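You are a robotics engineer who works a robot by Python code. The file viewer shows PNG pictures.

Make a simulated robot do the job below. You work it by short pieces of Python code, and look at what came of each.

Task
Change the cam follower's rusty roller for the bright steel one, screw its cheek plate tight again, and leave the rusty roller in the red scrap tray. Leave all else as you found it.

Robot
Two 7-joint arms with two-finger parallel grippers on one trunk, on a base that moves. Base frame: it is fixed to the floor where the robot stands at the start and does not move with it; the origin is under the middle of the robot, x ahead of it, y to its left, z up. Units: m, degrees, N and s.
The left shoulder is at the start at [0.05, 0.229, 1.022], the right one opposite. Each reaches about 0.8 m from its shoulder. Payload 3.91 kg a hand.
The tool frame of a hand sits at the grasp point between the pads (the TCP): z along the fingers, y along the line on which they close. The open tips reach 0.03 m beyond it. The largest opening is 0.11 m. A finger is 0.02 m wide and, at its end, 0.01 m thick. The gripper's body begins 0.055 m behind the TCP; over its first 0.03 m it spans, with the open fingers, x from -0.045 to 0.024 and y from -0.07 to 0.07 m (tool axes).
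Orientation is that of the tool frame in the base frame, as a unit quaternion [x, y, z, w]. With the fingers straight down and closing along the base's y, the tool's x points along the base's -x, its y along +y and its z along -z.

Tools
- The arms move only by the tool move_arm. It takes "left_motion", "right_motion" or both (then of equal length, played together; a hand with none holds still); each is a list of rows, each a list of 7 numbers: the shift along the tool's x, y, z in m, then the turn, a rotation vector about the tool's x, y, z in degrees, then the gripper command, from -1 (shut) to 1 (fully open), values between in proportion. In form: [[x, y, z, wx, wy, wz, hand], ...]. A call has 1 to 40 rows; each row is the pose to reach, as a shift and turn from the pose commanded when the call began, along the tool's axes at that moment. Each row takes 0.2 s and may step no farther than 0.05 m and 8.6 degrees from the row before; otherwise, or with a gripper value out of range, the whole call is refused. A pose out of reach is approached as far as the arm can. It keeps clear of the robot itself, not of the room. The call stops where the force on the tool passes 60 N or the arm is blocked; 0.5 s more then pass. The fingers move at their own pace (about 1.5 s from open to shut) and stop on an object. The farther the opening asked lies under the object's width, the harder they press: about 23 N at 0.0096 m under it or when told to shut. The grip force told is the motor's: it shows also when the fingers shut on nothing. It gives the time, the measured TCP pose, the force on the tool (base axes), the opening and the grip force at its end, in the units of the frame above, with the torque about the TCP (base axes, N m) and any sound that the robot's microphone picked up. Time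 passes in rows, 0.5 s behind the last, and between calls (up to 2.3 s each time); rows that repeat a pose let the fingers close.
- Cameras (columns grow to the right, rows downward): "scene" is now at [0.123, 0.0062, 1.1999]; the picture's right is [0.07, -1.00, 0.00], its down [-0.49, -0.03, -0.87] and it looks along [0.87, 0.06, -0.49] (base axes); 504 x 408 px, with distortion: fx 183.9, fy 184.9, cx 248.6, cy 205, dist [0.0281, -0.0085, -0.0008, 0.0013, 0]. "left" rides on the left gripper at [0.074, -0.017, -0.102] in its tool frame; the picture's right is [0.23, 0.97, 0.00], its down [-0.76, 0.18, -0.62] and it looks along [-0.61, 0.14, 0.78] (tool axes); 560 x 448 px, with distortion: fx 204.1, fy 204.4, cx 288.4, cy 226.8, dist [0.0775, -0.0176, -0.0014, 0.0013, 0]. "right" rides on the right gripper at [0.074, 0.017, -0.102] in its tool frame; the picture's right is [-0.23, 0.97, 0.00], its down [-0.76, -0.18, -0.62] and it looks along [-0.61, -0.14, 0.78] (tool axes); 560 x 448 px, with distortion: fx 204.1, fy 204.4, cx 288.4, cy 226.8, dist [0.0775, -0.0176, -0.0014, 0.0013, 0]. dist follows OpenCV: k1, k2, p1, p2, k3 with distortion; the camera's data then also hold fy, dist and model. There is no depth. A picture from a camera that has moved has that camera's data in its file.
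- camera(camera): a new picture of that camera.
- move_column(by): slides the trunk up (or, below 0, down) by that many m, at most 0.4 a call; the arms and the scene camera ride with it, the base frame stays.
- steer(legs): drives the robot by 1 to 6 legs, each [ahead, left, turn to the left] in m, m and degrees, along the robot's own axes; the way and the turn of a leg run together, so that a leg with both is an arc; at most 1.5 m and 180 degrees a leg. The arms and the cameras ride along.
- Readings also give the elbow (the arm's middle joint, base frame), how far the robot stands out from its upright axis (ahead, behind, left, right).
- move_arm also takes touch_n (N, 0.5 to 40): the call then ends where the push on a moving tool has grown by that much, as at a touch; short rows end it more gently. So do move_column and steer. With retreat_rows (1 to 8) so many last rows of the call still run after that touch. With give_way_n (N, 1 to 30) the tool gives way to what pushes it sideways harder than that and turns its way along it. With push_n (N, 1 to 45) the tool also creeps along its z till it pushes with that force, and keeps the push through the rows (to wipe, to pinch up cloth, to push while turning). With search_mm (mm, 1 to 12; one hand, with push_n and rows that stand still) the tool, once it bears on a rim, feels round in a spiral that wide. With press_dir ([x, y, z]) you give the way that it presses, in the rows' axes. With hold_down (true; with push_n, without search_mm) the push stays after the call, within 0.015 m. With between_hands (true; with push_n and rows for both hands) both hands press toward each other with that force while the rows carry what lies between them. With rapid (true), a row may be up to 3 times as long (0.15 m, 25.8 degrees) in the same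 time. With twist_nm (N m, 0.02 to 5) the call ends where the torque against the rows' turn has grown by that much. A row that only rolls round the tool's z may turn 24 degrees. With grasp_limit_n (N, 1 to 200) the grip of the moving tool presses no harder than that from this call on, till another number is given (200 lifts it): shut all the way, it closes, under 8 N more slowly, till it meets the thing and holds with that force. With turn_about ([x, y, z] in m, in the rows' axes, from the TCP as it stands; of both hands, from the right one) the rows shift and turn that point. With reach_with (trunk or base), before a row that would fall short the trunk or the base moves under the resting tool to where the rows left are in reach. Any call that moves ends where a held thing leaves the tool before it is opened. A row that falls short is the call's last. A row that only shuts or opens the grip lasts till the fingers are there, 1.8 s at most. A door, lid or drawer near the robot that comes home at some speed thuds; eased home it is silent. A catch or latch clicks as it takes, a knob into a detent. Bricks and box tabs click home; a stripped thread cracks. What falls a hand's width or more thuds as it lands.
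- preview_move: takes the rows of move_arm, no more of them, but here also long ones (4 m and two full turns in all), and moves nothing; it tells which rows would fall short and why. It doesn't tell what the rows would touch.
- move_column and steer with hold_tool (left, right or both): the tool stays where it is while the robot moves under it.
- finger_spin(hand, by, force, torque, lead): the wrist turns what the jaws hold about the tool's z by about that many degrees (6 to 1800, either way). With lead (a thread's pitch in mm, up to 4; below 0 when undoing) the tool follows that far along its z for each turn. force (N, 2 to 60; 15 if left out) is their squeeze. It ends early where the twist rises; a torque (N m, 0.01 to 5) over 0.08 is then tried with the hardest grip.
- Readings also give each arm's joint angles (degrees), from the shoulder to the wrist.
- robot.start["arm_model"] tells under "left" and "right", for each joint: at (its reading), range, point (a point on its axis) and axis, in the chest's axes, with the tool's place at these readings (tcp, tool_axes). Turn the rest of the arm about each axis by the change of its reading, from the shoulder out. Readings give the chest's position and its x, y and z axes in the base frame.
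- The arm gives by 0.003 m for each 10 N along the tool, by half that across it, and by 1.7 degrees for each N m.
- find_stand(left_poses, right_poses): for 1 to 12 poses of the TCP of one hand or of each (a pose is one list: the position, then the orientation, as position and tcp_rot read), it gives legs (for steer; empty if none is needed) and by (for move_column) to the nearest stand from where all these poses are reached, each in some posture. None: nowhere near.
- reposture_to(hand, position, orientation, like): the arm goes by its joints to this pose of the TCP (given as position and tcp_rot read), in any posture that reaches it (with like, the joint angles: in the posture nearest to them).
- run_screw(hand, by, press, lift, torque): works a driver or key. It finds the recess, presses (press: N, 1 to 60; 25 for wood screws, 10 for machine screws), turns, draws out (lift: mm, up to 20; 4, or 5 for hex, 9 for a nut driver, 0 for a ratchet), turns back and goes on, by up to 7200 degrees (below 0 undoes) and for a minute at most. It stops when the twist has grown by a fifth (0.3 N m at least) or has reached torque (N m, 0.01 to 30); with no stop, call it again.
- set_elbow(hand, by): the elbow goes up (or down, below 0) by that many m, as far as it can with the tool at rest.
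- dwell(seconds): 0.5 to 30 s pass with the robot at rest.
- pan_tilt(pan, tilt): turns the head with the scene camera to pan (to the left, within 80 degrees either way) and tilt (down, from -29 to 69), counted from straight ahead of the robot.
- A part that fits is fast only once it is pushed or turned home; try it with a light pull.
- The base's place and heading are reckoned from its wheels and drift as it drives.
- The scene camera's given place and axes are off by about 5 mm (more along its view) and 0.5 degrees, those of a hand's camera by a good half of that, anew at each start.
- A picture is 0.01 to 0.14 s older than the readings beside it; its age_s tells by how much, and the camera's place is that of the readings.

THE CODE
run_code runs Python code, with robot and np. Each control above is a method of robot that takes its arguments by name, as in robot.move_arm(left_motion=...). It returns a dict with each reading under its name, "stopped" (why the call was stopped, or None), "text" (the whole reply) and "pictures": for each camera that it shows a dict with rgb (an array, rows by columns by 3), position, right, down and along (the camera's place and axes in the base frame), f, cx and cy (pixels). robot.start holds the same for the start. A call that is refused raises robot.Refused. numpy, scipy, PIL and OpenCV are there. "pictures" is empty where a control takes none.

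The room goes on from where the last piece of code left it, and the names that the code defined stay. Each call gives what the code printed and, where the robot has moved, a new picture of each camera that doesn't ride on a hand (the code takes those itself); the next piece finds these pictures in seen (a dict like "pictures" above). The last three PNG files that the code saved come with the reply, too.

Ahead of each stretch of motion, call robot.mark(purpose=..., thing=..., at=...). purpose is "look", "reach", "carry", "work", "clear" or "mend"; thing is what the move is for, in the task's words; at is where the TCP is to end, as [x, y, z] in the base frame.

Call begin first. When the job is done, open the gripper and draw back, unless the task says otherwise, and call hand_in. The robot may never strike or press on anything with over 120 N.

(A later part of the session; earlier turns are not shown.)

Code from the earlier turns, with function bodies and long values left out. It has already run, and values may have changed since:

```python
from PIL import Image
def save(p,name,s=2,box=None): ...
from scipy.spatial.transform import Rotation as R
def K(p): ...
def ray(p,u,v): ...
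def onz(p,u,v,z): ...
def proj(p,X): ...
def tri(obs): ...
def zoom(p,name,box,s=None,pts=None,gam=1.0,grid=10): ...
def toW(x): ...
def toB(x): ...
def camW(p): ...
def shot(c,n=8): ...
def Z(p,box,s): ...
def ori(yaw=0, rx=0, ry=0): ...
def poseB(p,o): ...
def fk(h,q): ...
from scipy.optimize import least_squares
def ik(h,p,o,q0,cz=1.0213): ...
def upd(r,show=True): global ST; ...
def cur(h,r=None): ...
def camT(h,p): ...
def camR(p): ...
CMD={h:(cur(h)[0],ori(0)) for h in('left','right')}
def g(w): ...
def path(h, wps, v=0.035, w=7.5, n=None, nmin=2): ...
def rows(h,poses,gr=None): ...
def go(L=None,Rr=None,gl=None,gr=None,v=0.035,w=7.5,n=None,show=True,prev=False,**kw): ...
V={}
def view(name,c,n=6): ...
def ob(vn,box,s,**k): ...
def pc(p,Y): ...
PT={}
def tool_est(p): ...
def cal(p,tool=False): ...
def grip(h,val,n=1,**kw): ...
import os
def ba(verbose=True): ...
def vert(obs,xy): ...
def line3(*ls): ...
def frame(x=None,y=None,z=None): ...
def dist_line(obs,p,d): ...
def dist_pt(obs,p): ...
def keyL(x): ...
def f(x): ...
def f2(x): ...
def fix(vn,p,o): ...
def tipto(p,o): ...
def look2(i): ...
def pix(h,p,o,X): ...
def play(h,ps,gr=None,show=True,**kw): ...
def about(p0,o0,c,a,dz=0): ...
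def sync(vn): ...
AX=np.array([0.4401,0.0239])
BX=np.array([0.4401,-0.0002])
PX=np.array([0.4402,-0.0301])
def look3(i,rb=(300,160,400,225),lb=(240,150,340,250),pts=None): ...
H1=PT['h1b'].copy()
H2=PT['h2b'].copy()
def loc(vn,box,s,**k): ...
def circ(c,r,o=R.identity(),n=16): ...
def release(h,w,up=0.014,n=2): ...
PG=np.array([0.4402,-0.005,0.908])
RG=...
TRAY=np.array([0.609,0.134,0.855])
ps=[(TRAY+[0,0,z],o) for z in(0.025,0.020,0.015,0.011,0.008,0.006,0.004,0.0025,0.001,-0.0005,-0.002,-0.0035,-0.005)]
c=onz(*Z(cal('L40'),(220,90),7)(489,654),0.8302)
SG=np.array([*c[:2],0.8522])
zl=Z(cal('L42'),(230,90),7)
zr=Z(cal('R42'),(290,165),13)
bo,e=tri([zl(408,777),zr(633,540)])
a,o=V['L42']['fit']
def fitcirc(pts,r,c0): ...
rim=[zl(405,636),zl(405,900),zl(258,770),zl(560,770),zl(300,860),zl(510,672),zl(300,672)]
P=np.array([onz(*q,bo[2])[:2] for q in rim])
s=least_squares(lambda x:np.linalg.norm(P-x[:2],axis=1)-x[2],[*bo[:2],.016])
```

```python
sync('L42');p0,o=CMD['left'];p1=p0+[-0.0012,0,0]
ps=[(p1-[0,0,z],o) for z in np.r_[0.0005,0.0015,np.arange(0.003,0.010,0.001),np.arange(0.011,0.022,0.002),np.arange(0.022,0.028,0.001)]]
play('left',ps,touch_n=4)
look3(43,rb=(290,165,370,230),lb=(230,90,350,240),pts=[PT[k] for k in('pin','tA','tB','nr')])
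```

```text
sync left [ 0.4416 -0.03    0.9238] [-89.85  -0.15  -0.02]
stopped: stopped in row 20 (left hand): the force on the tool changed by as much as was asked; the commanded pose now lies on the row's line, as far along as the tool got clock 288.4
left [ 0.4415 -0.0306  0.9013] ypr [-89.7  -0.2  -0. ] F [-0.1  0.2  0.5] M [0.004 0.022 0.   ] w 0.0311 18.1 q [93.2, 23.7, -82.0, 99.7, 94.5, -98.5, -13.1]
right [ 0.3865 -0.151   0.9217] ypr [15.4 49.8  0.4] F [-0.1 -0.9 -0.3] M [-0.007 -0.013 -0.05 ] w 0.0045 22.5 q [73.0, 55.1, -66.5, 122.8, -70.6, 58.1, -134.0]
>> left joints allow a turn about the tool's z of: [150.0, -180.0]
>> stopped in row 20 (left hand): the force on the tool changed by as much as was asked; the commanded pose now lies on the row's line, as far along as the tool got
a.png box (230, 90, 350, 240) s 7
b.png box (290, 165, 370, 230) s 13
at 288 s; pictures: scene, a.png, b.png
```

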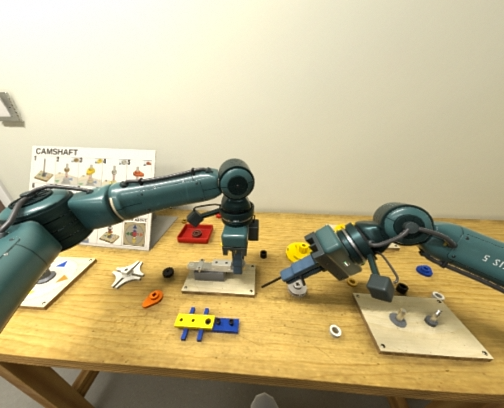

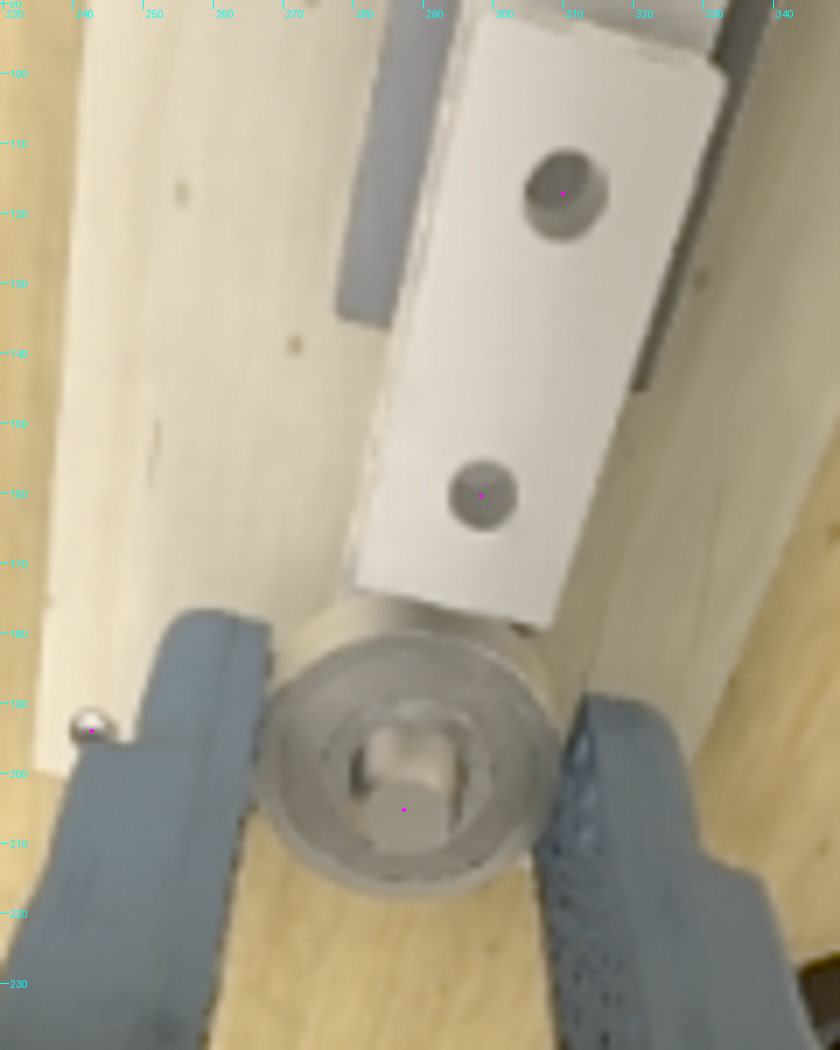

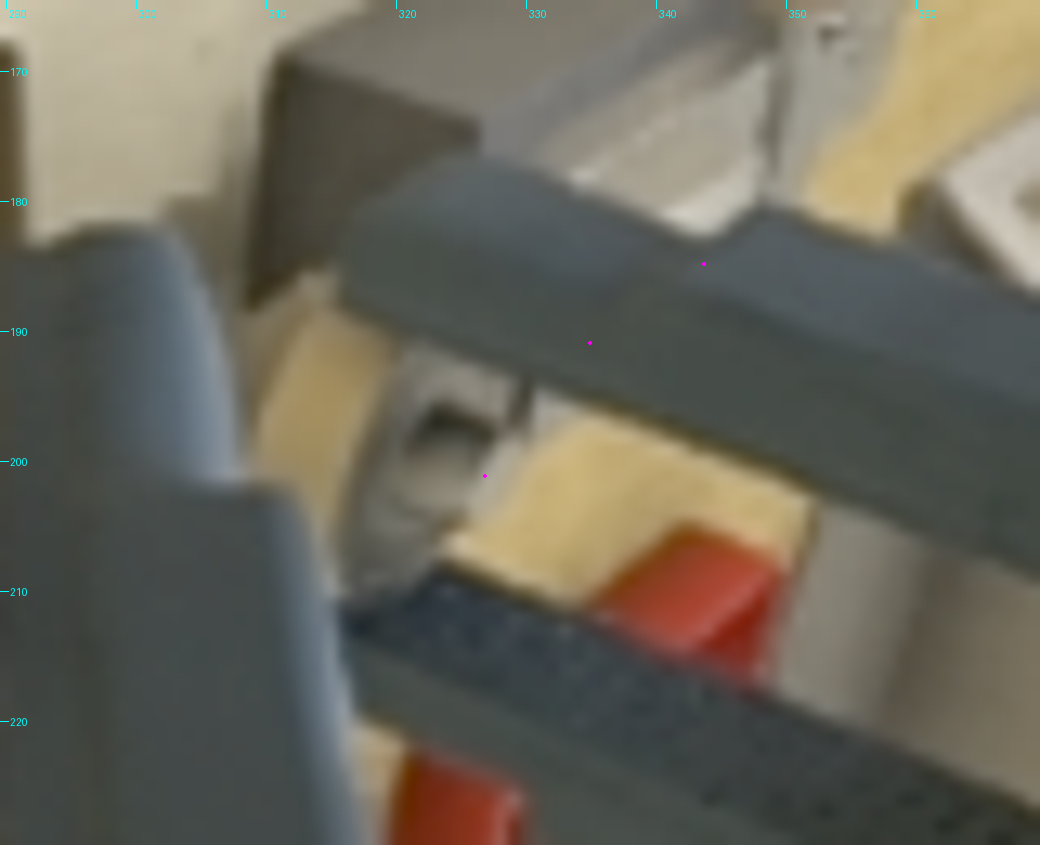

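```python
loc('L43',(230,90),7,tA=(566,195),tB=(483,495),nr=(92,727));sync('L43');p0,o=CMD['left'];o=ori(-90)
robot.mark(purpose="clear",thing="bright steel roller",at=list(toB(RG+[0,0,.03])))
grip('left',g(0.041))
PG2=np.array([0.3303,0.0455,0.8572])
robot.mark(purpose="reach",thing="cheek plate",at=list(toB(PG2)))
go(L=[(p0+[0,0,0.032],o),([0.41,-0.01,0.935],o),(PG2+[0.025,-0.015,0.055],o),(PG2+[0,0,0.03],o),(PG2+[0,0,0.018],o)],v=0.022)
look3(44,rb=(280,55,400,225),lb=(220,90,370,250),pts=[PT[k] for k in('r1nr','r1fr','r2nrb','r2frb')])
```

```text
L43 [ 0.4407 -0.0301  0.9013] d [-0.15  0.01  0.38 -0.05 -0.02  0.08] res [-0.1 -0.1 -0.1 -0.   0.2  0.3] cmd [ 0.4415 -0.0306  0.9013]
sync left [ 0.4407 -0.0301  0.9013] [-89.62  -0.23  -0.03]
stopped: None clock 288.9
left [ 0.4415 -0.0306  0.9012] ypr [-89.7  -0.2  -0. ] F [-0.3 -0.2  0.5] M [-0.006  0.019 -0.01 ] w 0.0409 0.0 q [93.2, 23.7, -82.0, 99.7, 94.5, -98.5, -13.1]
right [ 0.3865 -0.151   0.9218] ypr [15.4 49.8  0.4] F [ 0.4  0.4 -0.7] M [-0.001 -0.032  0.01 ] w 0.0045 22.8 q [73.0, 55.1, -66.5, 122.8, -70.6, 58.1, -134.0]
>> left joints allow a turn about the tool's z of: [150.0, -180.0]
stopped: None clock 291.3
left [0.3311 0.0464 0.8749] ypr [-90.3  -0.2  -0. ] F [-0.8  0.2  0.4] M [-0.029 -0.009  0.02 ] w 0.0409 0.1 q [89.8, 42.8, -81.1, 130.8, 95.6, -96.6, -1.9]
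right [ 0.3865 -0.151   0.9219] ypr [15.4 49.8  0.4] F [-0.6  0.   0.1] M [-0.023 -0.028 -0.01 ] w 0.0045 22.9 q [73.1, 55.1, -66.4, 122.8, -70.6, 58.2, -133.9]
>> left joints allow a turn about the tool's z of: [170.0, -170.0]
a.png box (220, 90, 370, 250) s 6
b.png box (280, 55, 400, 225) s 9
at 291 s; pictures: scene, a.png, b.png
```

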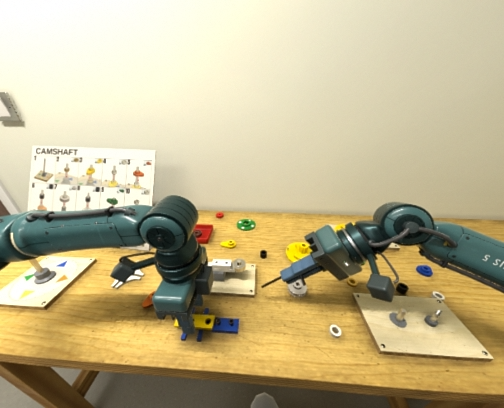

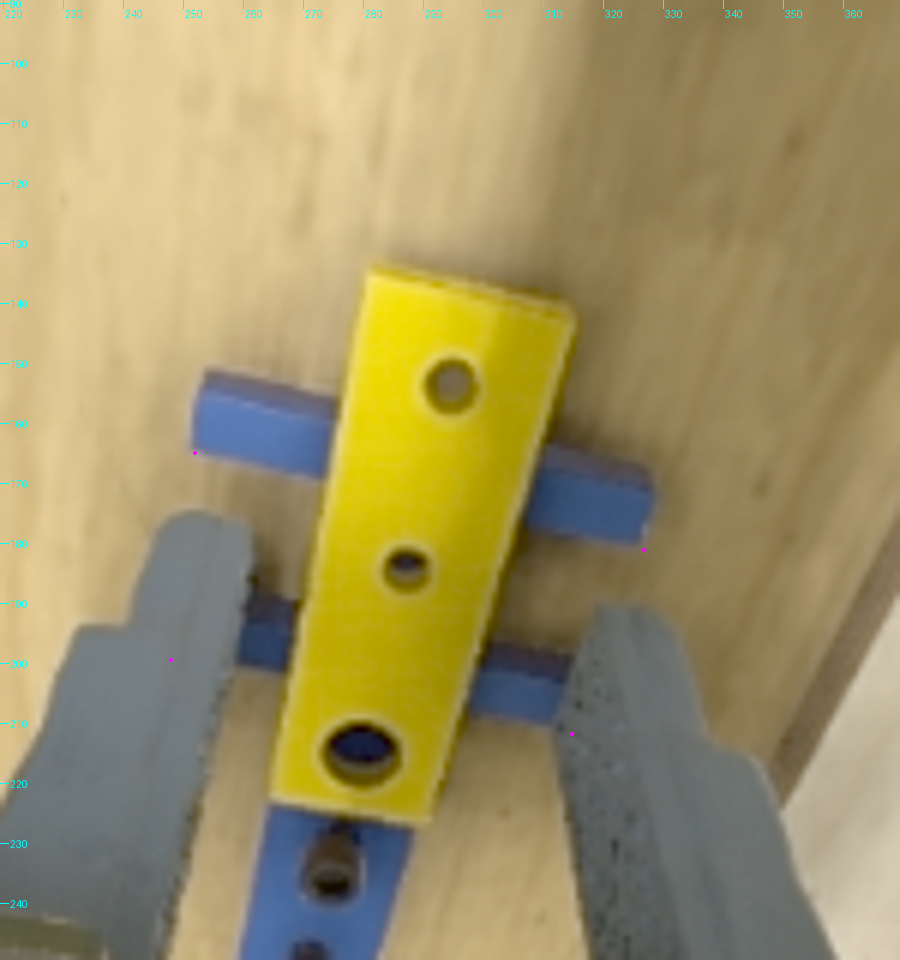

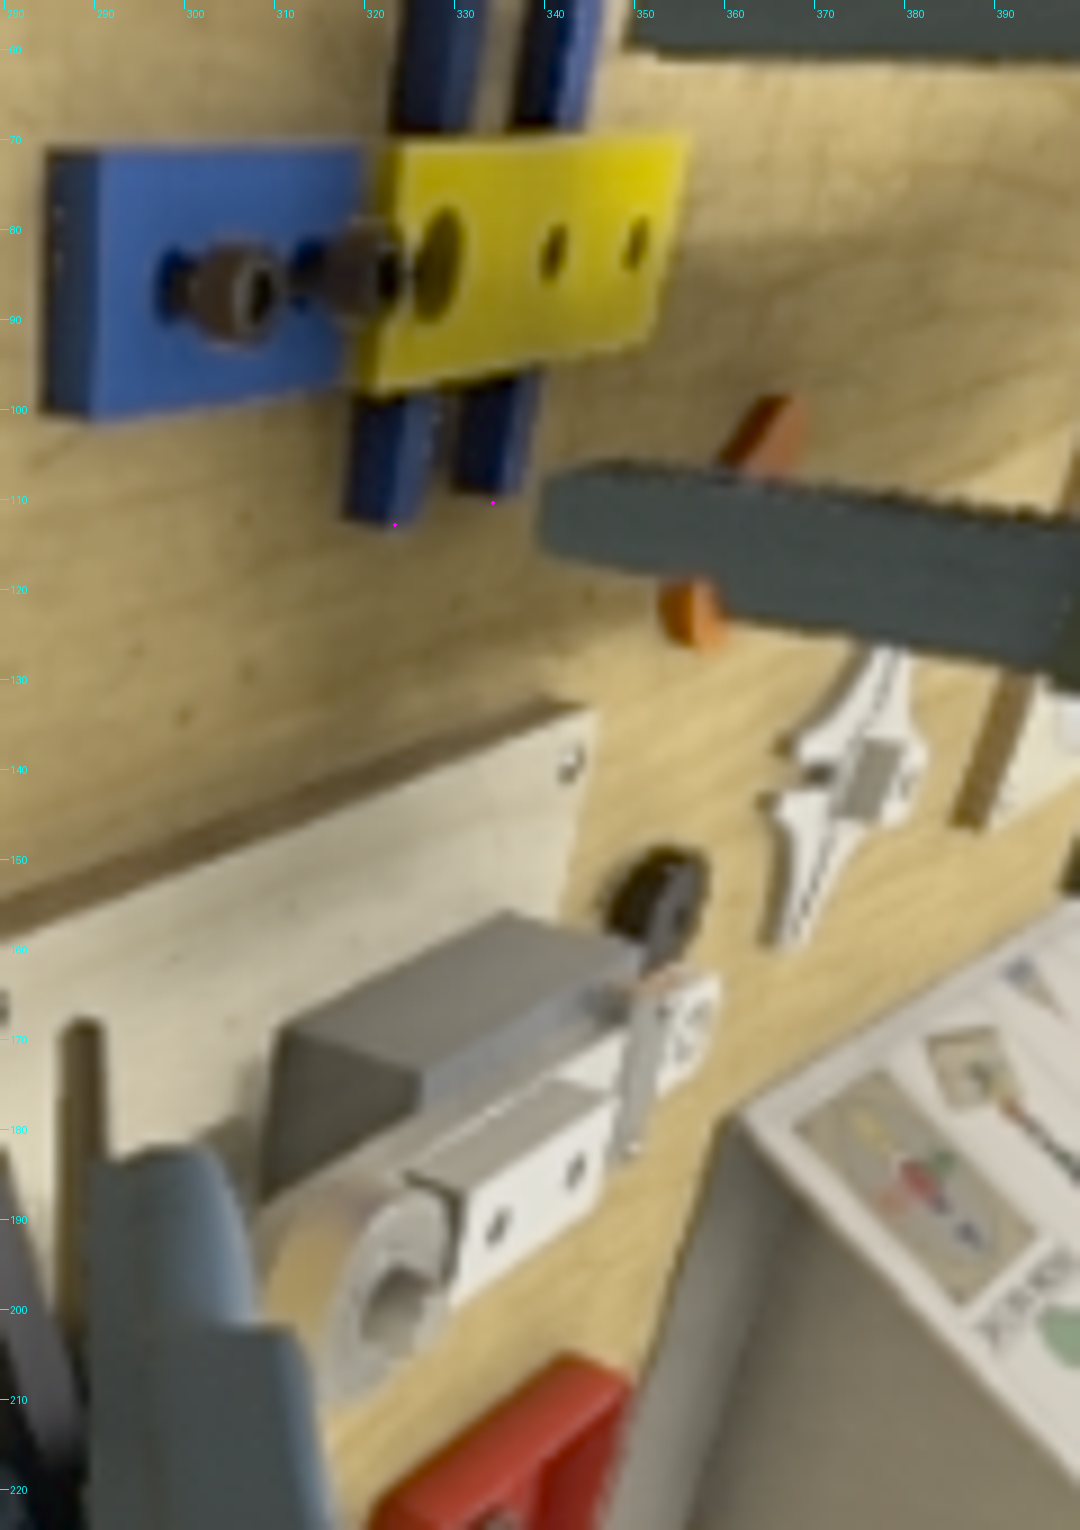

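```python
loc('L44',(220,90),6,r1nr=(191,450),r1fr=(641,546));sync('L44')
zl=Z(cal('L44'),(220,90),6);hs=[onz(*zl(*q),0.8334) for q in((451,386),(407,570),(361,754))];print(hs)
o=ori(-90)
ps=[(PG2+[0,0,z],o) for z in(0.016,0.012,0.008,0.005,0.003,0.0015,0)]
play('left',ps,g(0.036),touch_n=4,show=False);print(ST['stopped'])
grip('left',-1,grasp_limit_n=20)
robot.mark(purpose="carry",thing="cheek plate",at=list(toB(PG)))
go(L=[(PG2+[0,0,0.03],o),(PG2+[0.03,-0.012,0.066],o),(PG+[-0.015,0.005,0.026],o),(PG+[0,0,0.02],o),(PG+[0,0,0.012],o)],v=0.02)
look3(45,rb=(295,160,375,225),lb=(230,70,350,250),pts=[PT[k] for k in('sn','sf','nr')])
```

```text
L44 [0.3312 0.0467 0.8744] d [ 0.5  -0.22  0.26 -0.   -0.02 -0.02] res [ 0.  -0.   0.   0.1] cmd [0.3303 0.0455 0.8752]
sync left [0.3312 0.0467 0.8744] [-90.34  -0.17  -0.04]
[array([0.3298, 0.0735, 0.8334]), array([0.3299, 0.0494, 0.8334]), array([0.3298, 0.0193, 0.8334])]
None
stopped: None clock 294.1
left [0.3284 0.044  0.8574] ypr [-90.3  -0.2  -0. ] F [-0.6 -0.3 -0.2] M [ 0.019  0.006 -0.01 ] w 0.0233 17.6 q [87.8, 42.7, -82.7, 131.5, 92.6, -95.3, -1.3]
right [ 0.3865 -0.151   0.9218] ypr [15.4 49.8  0.4] F [ 0.2 -0.4  0. ] M [-0.006  0.019  0.01 ] w 0.0045 23.4 q [73.0, 55.1, -66.4, 122.8, -70.6, 58.2, -133.9]
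>> left joints allow a turn about the tool's z of: [170.0, -170.0]
stopped: None clock 296.7
left [ 0.4391 -0.0058  0.9196] ypr [-90.3   0.    0. ] F [ 0.4 -0.6 -0.5] M [ 0.013  0.025 -0.03 ] w 0.0233 17.9 q [94.8, 27.5, -80.5, 101.6, 96.7, -100.5, -15.1]
right [ 0.3865 -0.151   0.9219] ypr [15.4 49.8  0.4] F [-0.4 -0.8 -0.3] M [-0.018  0.026  0.01 ] w 0.0045 22.6 q [73.0, 55.1, -66.5, 122.8, -70.6, 58.1, -133.9]
>> left joints allow a turn about the tool's z of: [150.0, -190.0]
a.png box (230, 70, 350, 250) s 7
b.png box (295, 160, 375, 225) s 13
at 297 s; pictures: scene, a.png, b.png
```

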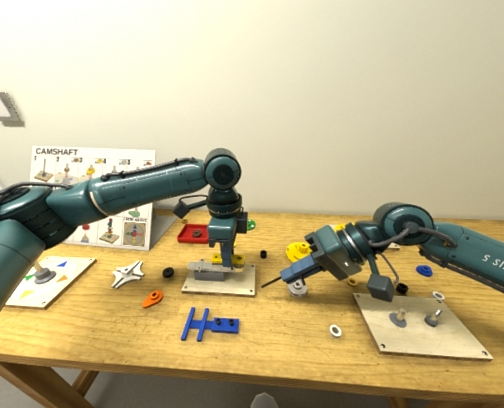

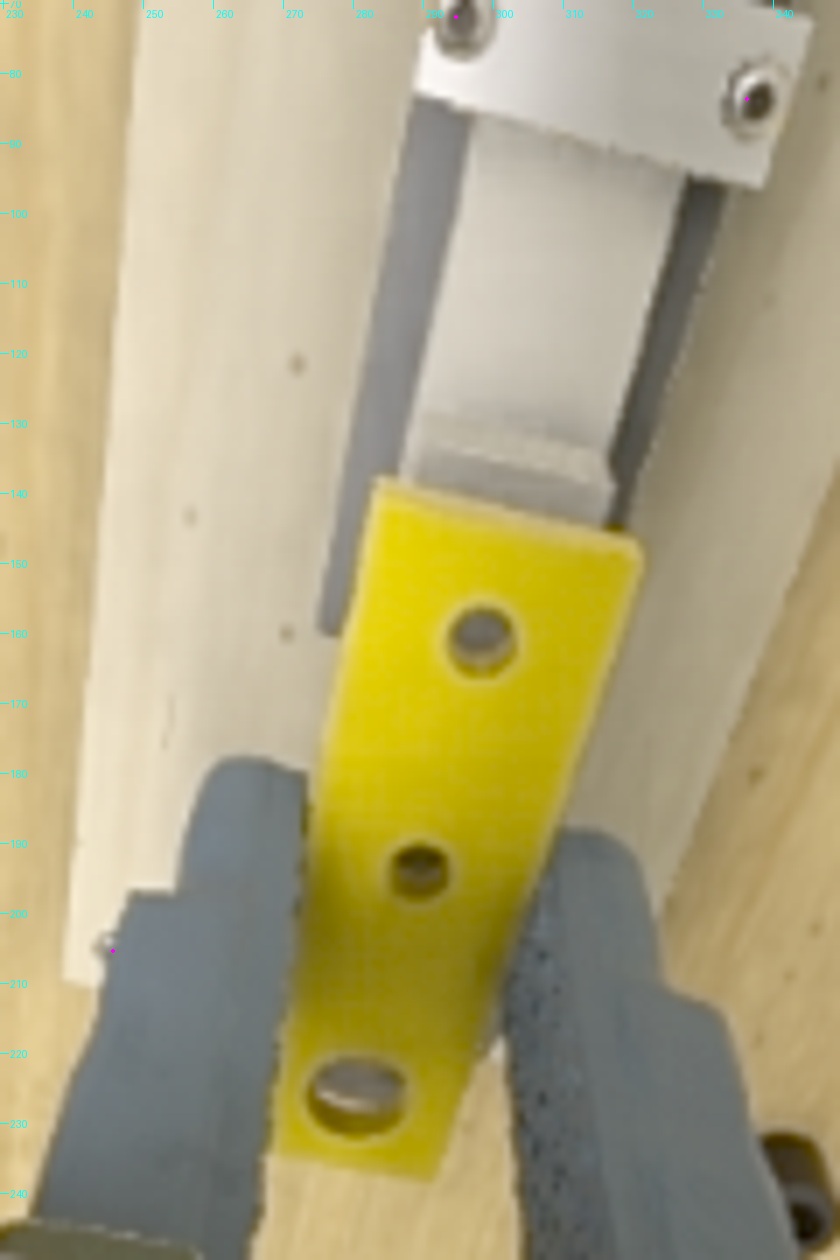

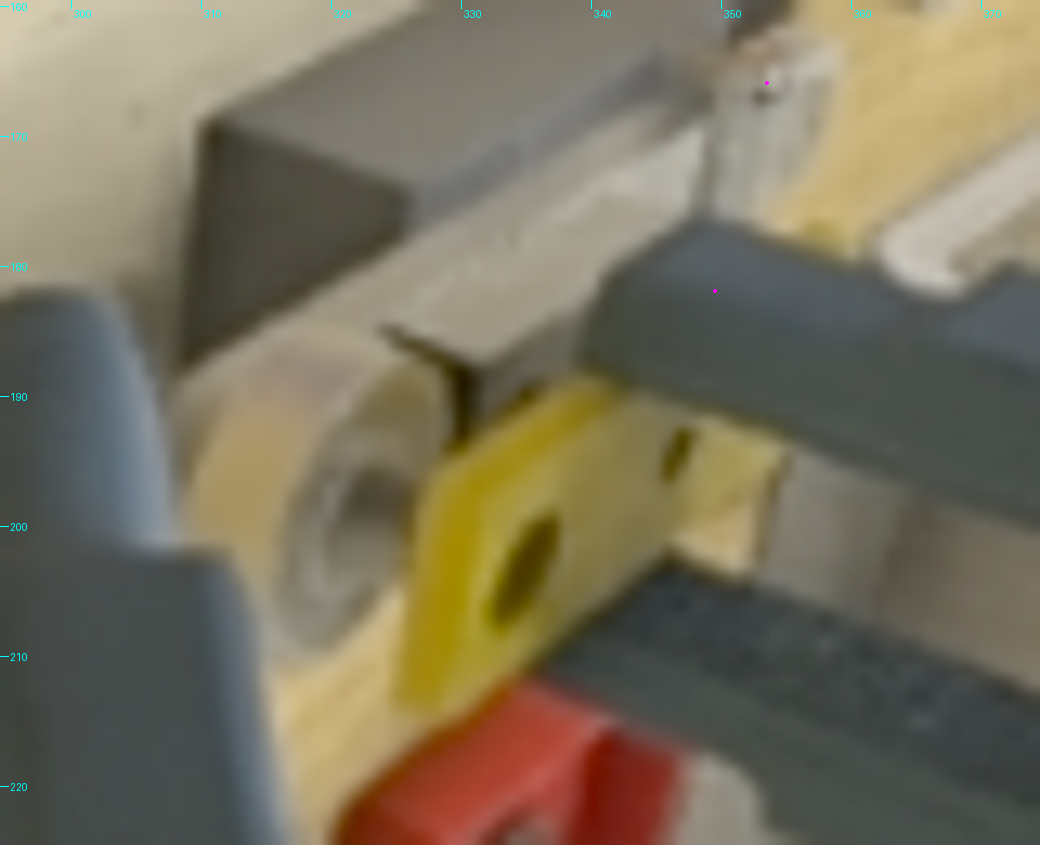

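```python
z32=Z(cal('L32'),(230,90),7)
PT['k1']=onz(*z32(281,217),0.8309);PT['k2']=onz(*z32(179,366),0.8309);PT['k3']=onz(*z32(273,481),0.8309);PT['k4']=onz(*z32(734,619),0.8204)
loc('L33',(230,90),6,k1=(236,220),k2=(141,356),k3=(228,460),k4=(651,579),pin=(309,829))
loc('L45',(230,70),7,k1=(297,364),k2=(190,516),k3=(287,634),k4=(756,774),sf=(753,99),sn=(462,21))
z33=Z(cal('L33'),(230,90),6);print('before',[onz(*z33(*q),0.8846) for q in((409,432),(358,631),(308,826))])
zl=Z(cal('L45'),(230,70),7);zr=Z(cal('R45'),(295,160),13)
print(tri([zl(357,1096),zr(526,574)]),tri([zl(419,872),zr(677,455)]))
zz=V['L45']['fit'][0][2]-(V['L33']['fit'][0][2]-0.8846)
for z in (zz,zz-0.0005): print('now',[onz(*zl(*q),z) for q in((481,641),(419,872),(357,1096))])
print(AX,BX,PX)
```

```text
L33 [ 0.4403 -0.005   0.907 ] d [ 0.44 -0.19 -1.23 -0.04 -0.05 -0.02] res [-0.1  0.1  0.   0.   0.1 -0.   0.   0.2 -0.  -0.3] cmd [ 0.4402 -0.005   0.908 ]
L45 [ 0.4386 -0.0057  0.9203] d [-0.37  0.01  0.74 -0.12 -0.09  0.11] res [ 0.3  0.3  0.4  0.2  0.1  0.1 -0.1  0.2 -0.3 -0.  -0.2 -0.6] cmd [ 0.4402 -0.005   0.92  ]
before [array([0.44  , 0.0238, 0.8846]), array([ 0.4401, -0.0005,  0.8846]), array([ 0.4402, -0.0306,  0.8846])]
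(array([ 0.4384, -0.0311,  0.8971]), [array([0.1, 0.1]), array([-0. , -0.1])]) (array([ 0.4385, -0.0012,  0.8969]), [array([-0., -0.]), array([-0.,  0.])])
now [array([0.4384, 0.0235, 0.8979]), array([ 0.4384, -0.0007,  0.8979]), array([ 0.4381, -0.0303,  0.8979])]
now [array([0.4385, 0.0233, 0.8974]), array([ 0.4385, -0.0009,  0.8974]), array([ 0.4382, -0.0307,  0.8974])]
[0.4401 0.0239] [ 0.4401 -0.0002] [ 0.4402 -0.0301]
at 297 s; pictures: none, as the robot has not moved
```

```python
sync('L45');p0,o0=CMD['left'];p1=p0+[0.0017,0.00075,0];o=R.from_euler('z',0.3,degrees=True)*o0
ps=[(p0+(p1-p0)*.6-[0,0,.0003],o)]+[(p1-[0,0,z],o) for z in np.r_[0.001,np.arange(0.002,0.0165,0.001)]]
play('left',ps,touch_n=4)
look3(46,rb=(295,160,375,225),lb=(230,90,350,250),pts=[PT[k] for k in('k1','k2','k3','k4','pin')])
```

```text
sync left [ 0.4386 -0.0057  0.9203] [-90.17  -0.2   -0.08]
stopped: stopped in row 16 (left hand): the force on the tool changed by as much as was asked; the commanded pose now lies on the row's line, as far along as the tool got clock 300.5
left [ 0.44   -0.0057  0.908 ] ypr [-89.7  -0.1  -0.1] F [-0.2  1.5 -0.6] M [0.058 0.049 0.02 ] w 0.0233 18.2 q [93.6, 27.8, -81.2, 101.9, 95.4, -99.5, -14.9]
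right [ 0.3865 -0.151   0.9217] ypr [15.4 49.8  0.4] F [-0.1  0.5 -0.2] M [ 0.002 -0.041 -0.02 ] w 0.0045 22.7 q [73.0, 55.1, -66.5, 122.8, -70.6, 58.2, -133.9]
>> left joints allow a turn about the tool's z of: [150.0, -190.0]
>> stopped in row 16 (left hand): the force on the tool changed by as much as was asked; the commanded pose now lies on the row's line, as far along as the tool got
a.png box (230, 90, 350, 250) s 7
b.png box (295, 160, 375, 225) s 13
at 300 s; pictures: scene, a.png, b.png
```

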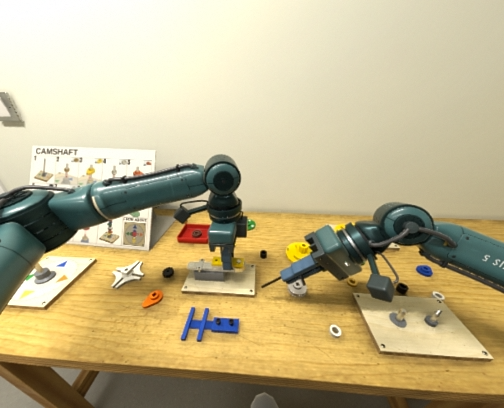

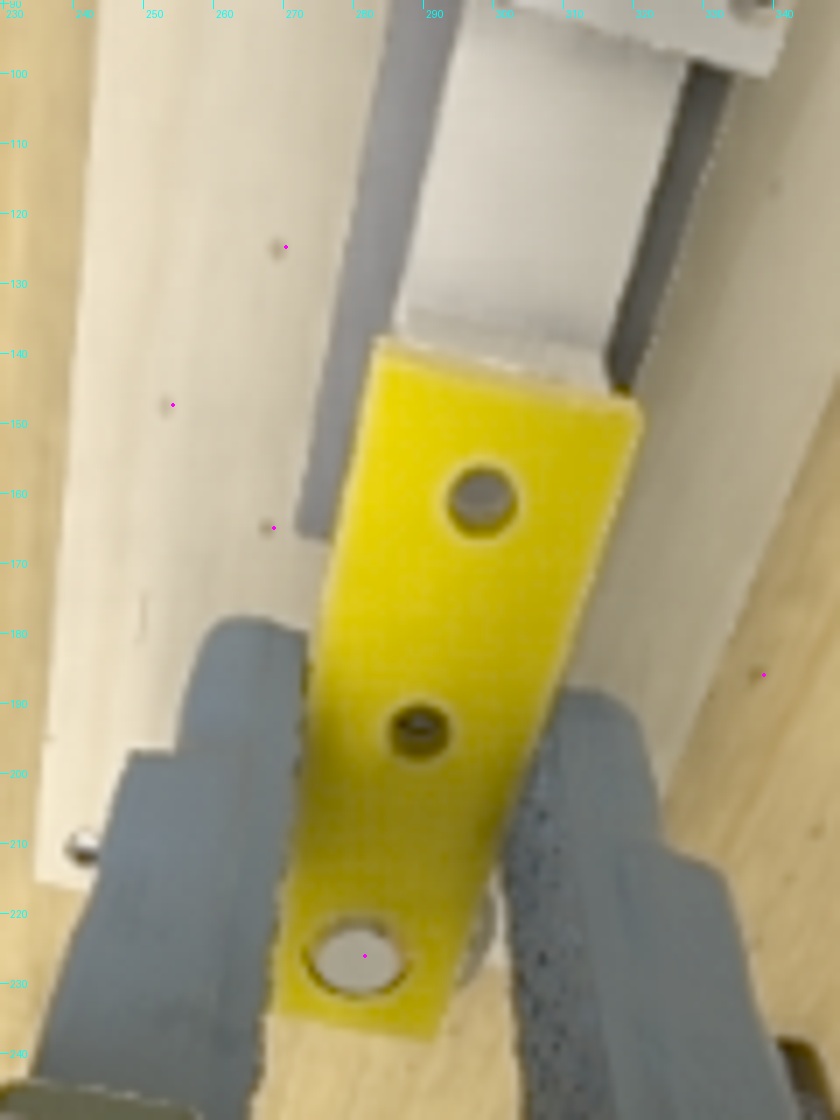

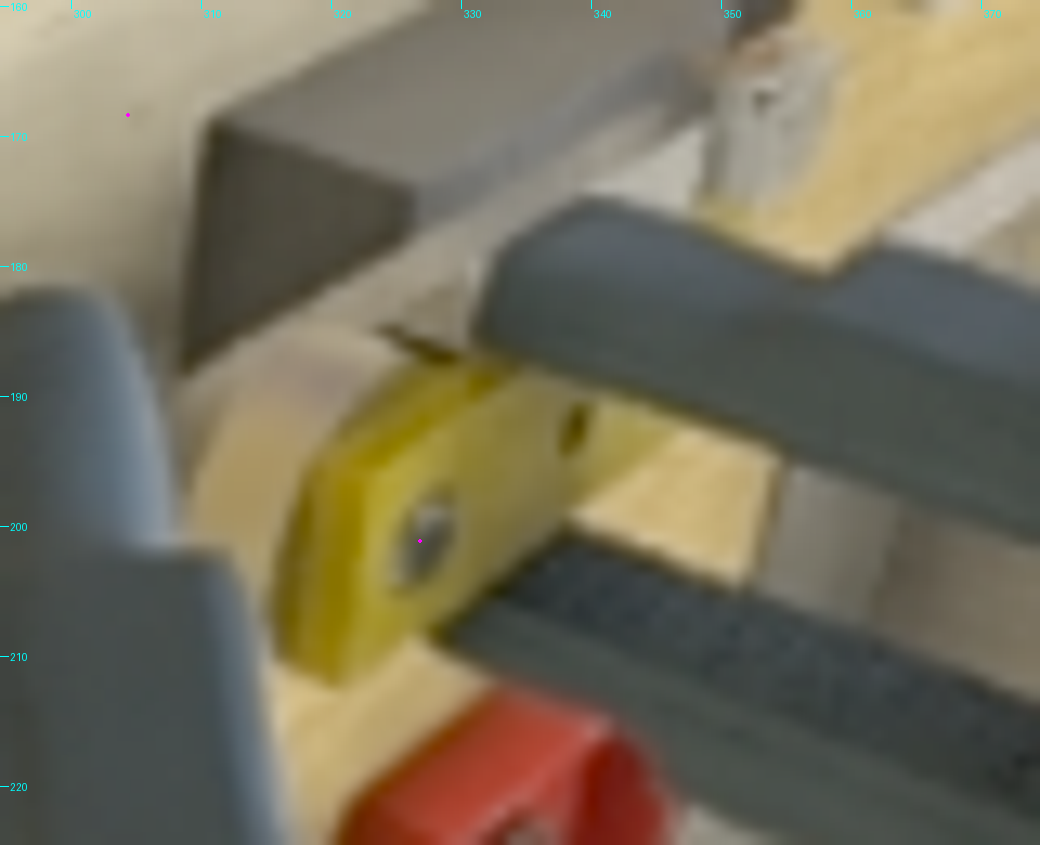

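```python
loc('L46',(230,90),7,k1=(278,249),k2=(167,406),k3=(267,527),k4=(758,674),pin=(358,960))
zl=Z(cal('L46'),(230,90),7);zr=Z(cal('R46'),(295,160),13)
print(tri([zl(419,732),zr(573,429)]))
zz=V['L46']['fit'][0][2]-(0.9203-0.8972)
print('now',[onz(*zl(*q),zz) for q in((481,501),(419,732),(357,956))])
zoom(cal('L46'),'a.png',(265,130,325,245),9,gam=.8);zoom(cal('L33'),'b.png',(265,130,325,245),9,gam=.8)
im=Image.new('RGB',(1080,1035));im.paste(Image.open('a.png'),(0,0));im.paste(Image.open('b.png'),(540,0));im.save('a.png')
zoom(cal('R33'),'b.png',(295,160,375,225),13,gam=.6)
```

```text
L46 [ 0.4405 -0.0057  0.9073] d [ 0.7   0.24 -0.31 -0.03 -0.05 -0.02] res [ 0.1 -0.1 -0.1 -0.   0.   0.3  0.1  0.2  0.  -0.3] cmd [ 0.44   -0.0057  0.908 ]
(array([ 0.4402, -0.0005,  0.8853]), [array([0.1, 0.1]), array([ 0. , -0.1])])
now [array([0.4402, 0.0232, 0.8842]), array([ 0.4403, -0.0011,  0.8842]), array([ 0.4402, -0.0309,  0.8842])]
a.png box (265, 130, 325, 245) s 9
b.png box (265, 130, 325, 245) s 9
b.png box (295, 160, 375, 225) s 13
at 300 s; pictures: a.png, b.png
```

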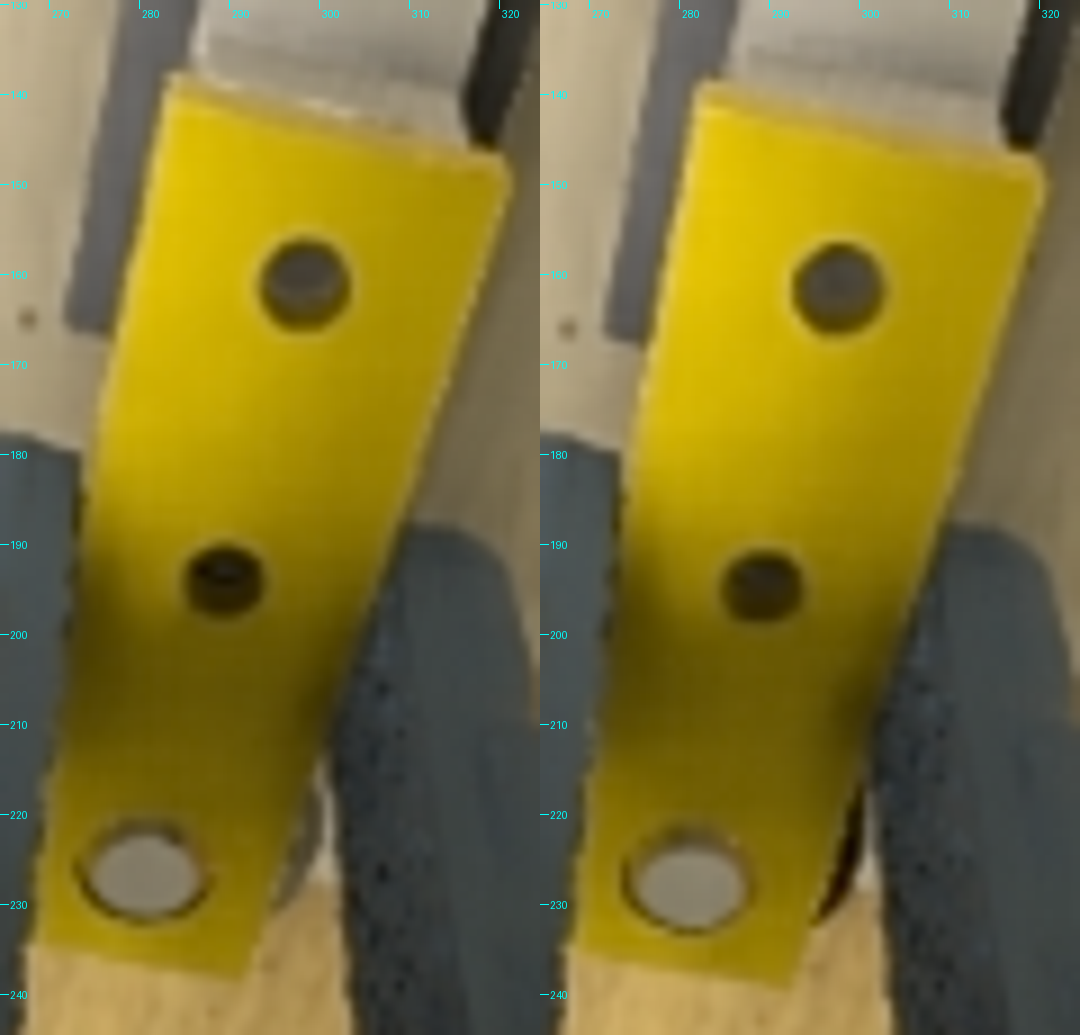

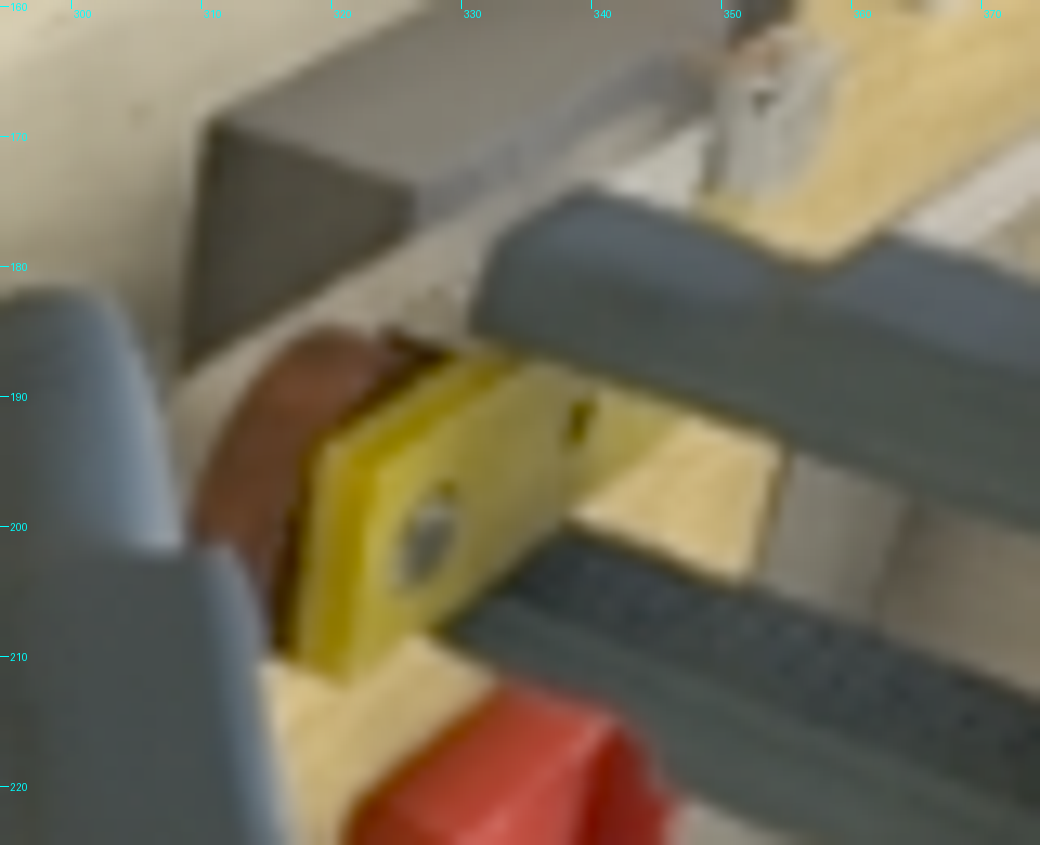

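```python
sync('L46');p0,o=CMD['left']
play('left',[(p0+[-0.0001,0.0006,0],o)])
view('L47','left');zoom(cal('L47'),'a.png',(265,130,325,245),9,gam=.8);zoom(cal('L33'),'b.png',(265,130,325,245),9,gam=.8)
im=Image.new('RGB',(1080,1035));im.paste(Image.open('a.png'),(0,0));im.paste(Image.open('b.png'),(540,0));im.save('a.png');os.remove('b.png')
```

```text
sync left [ 0.4405 -0.0057  0.9073] [-89.78  -0.13  -0.06]
stopped: None clock 300.8
left [ 0.44   -0.0057  0.908 ] ypr [-89.7  -0.1  -0.1] F [-0.5  0.3 -0.3] M [ 0.022 -0.004 -0.03 ] w 0.0233 17.7 q [93.6, 27.8, -81.2, 101.9, 95.4, -99.5, -14.9]
right [ 0.3865 -0.151   0.9218] ypr [15.4 49.8  0.4] F [ 0.3 -0.2 -1.2] M [-0.013  0.007 -0.01 ] w 0.0045 23.1 q [73.0, 55.1, -66.5, 122.8, -70.6, 58.2, -133.9]
>> left joints allow a turn about the tool's z of: [150.0, -190.0]
a.png box (265, 130, 325, 245) s 9
b.png box (265, 130, 325, 245) s 9
at 301 s; pictures: scene, a.png
```

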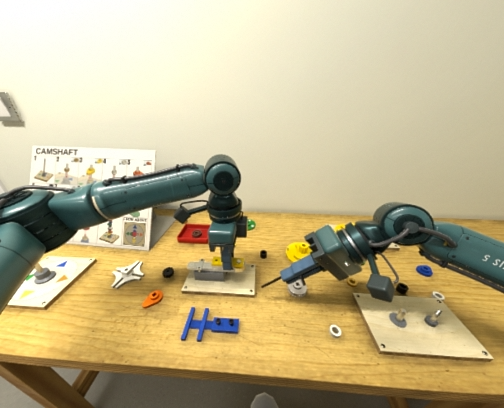

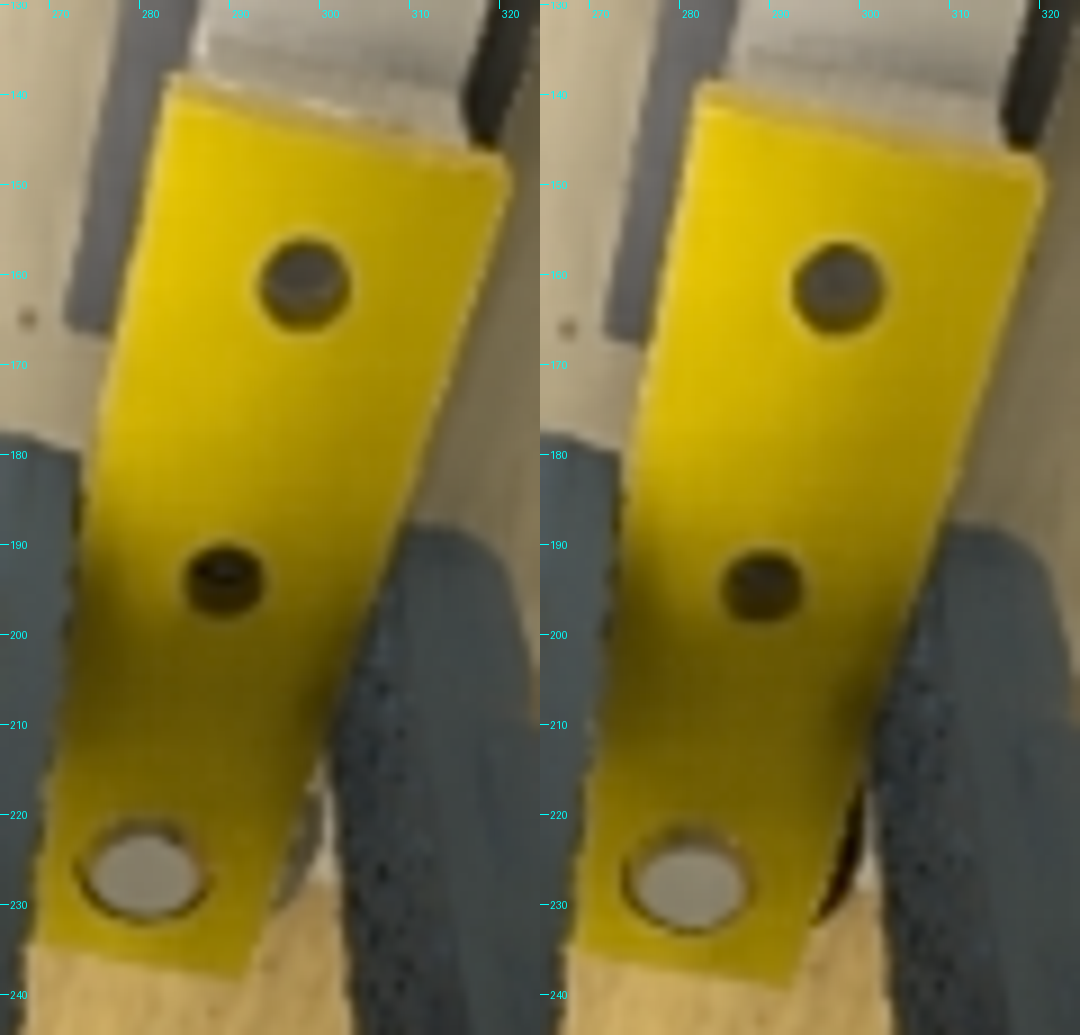

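```python
p0,o=CMD['left']
play('left',[(p0+[0,0.0003,0.001],o),(p0+[0,0.0003,0.0003],o),(p0+[0,0.0003,-0.0003],o)])
view('L48','left');zoom(cal('L48'),'a.png',(265,130,325,245),9,gam=.8);zoom(cal('L33'),'b.png',(265,130,325,245),9,gam=.8)
im=Image.new('RGB',(1080,1035));im.paste(Image.open('a.png'),(0,0));im.paste(Image.open('b.png'),(540,0));im.save('a.png');os.remove('b.png')
```

```text
stopped: None clock 301.7
left [ 0.44   -0.0051  0.908 ] ypr [-89.7  -0.1  -0.1] F [-0.1 -0.1  0.1] M [-0.029 -0.009  0.   ] w 0.0233 18.2 q [93.6, 27.9, -81.1, 101.9, 95.4, -99.5, -14.9]
right [ 0.3865 -0.151   0.9218] ypr [15.4 49.8  0.4] F [ 0.4  0.7 -0.2] M [ 0.009 -0.029  0.   ] w 0.0045 22.9 q [73.0, 55.1, -66.5, 122.8, -70.6, 58.2, -133.9]
>> left joints allow a turn about the tool's z of: [150.0, -190.0]
a.png box (265, 130, 325, 245) s 9
b.png box (265, 130, 325, 245) s 9
at 302 s; pictures: scene, a.png
```

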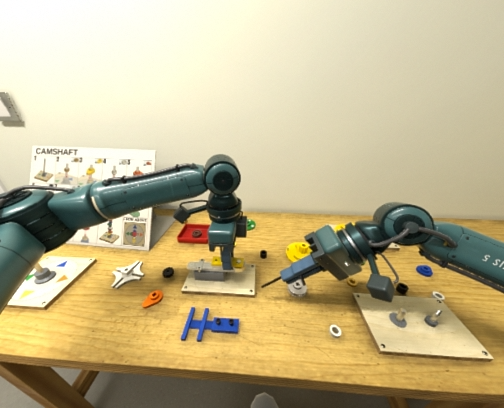

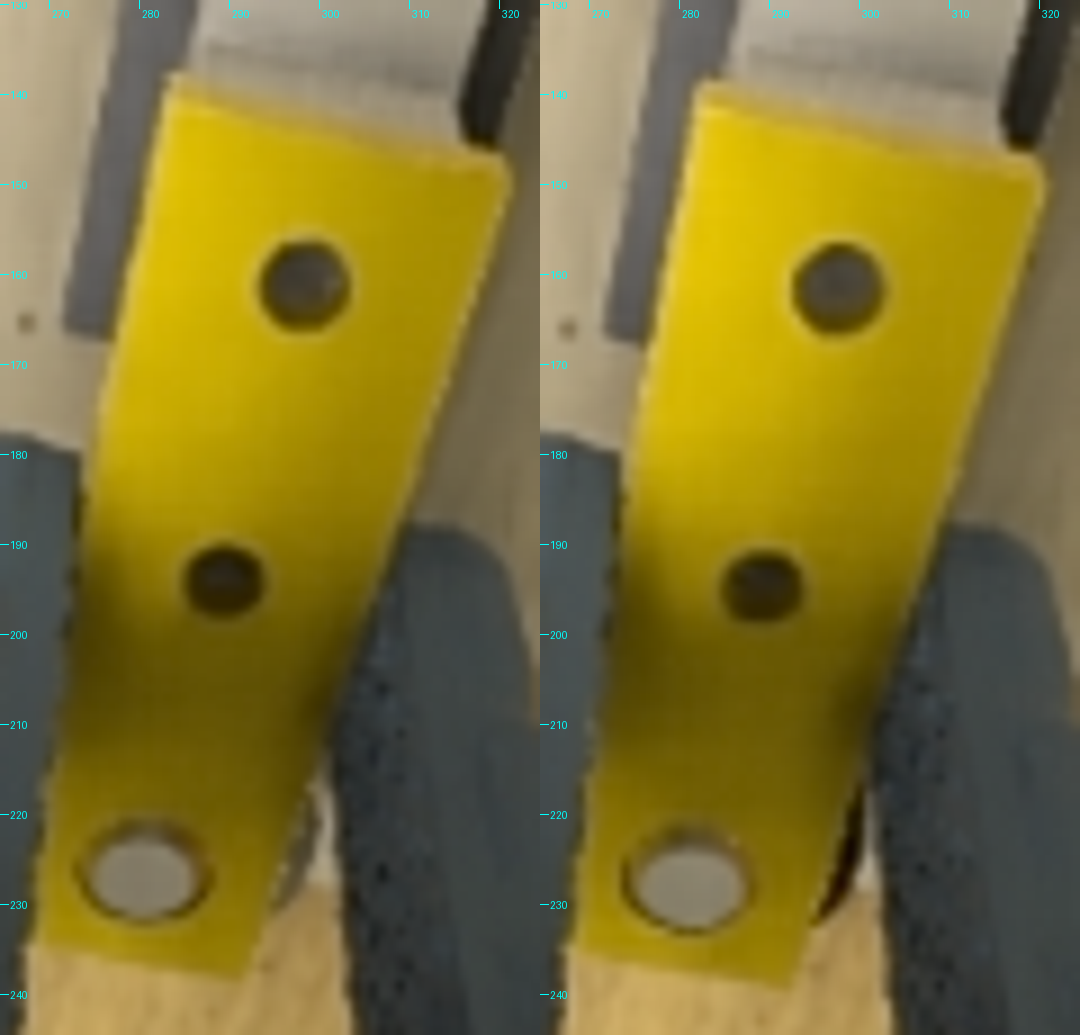

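```python
robot.mark(purpose="clear",thing="cheek plate",at=list(toB(PG+[0,0,.025])))
grip('left',g(0.034))
p0,o=CMD['left'];o=ori(-100);G1=H1+[-0.0003,0,0.0358]
robot.mark(purpose="reach",thing="first cheek plate screw",at=list(toB(G1)))
Lw=[(p0+[0,0,0.022],ori(-90)),([0.41,-0.004,0.934],ori(-92)),(G1+[0.02,0,0.05],o),(G1+[0,0,0.028],o),(G1+[0,0,0.014],o)]
n=len(path('left',Lw,0.022))
go(L=Lw,v=0.022,gl=[g(0.034)]*3+[g(0.02)]*(n-3))
look3(49,rb=(280,55,400,225),lb=(230,110,350,240),pts=[PT[k] for k in('bnlb','bflb','r2nrb','r2frb')]+[H1+[0,0,.0105],H2+[0,0,.0105]])
```

```text
stopped: None clock 302.2
left [ 0.4406 -0.0042  0.9071] ypr [-89.7  -0.1  -0.1] F [-0.6 -0.6 -0.2] M [-0.032  0.001  0.   ] w 0.0335 0.0 q [93.6, 28.1, -81.1, 102.1, 95.4, -99.5, -15.0]
right [ 0.3865 -0.151   0.9217] ypr [15.4 49.8  0.4] F [ 0.3 -0.5  0.3] M [0.026 0.018 0.02 ] w 0.0045 22.2 q [73.0, 55.1, -66.5, 122.8, -70.6, 58.2, -133.9]
>> left joints allow a turn about the tool's z of: [150.0, -190.0]
stopped: None clock 304.5
left [ 0.328  -0.0004  0.8791] ypr [-100.     0.2    0.3] F [-0.1  0.6 -0.1] M [0.   0.   0.03] w 0.0205 0.0 q [90.2, 32.4, -81.3, 126.6, 95.7, -97.1, -5.3]
right [ 0.3863 -0.151   0.9217] ypr [15.4 49.8  0.4] F [ 0.8  0.2 -0.5] M [-0.044  0.007 -0.02 ] w 0.0045 22.8 q [72.8, 55.1, -66.6, 122.8, -70.7, 58.0, -134.1]
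>> left joints allow a turn about the tool's z of: [160.0, -180.0]
a.png box (230, 110, 350, 240) s 7
b.png box (280, 55, 400, 225) s 9
at 304 s; pictures: scene, a.png, b.png
```

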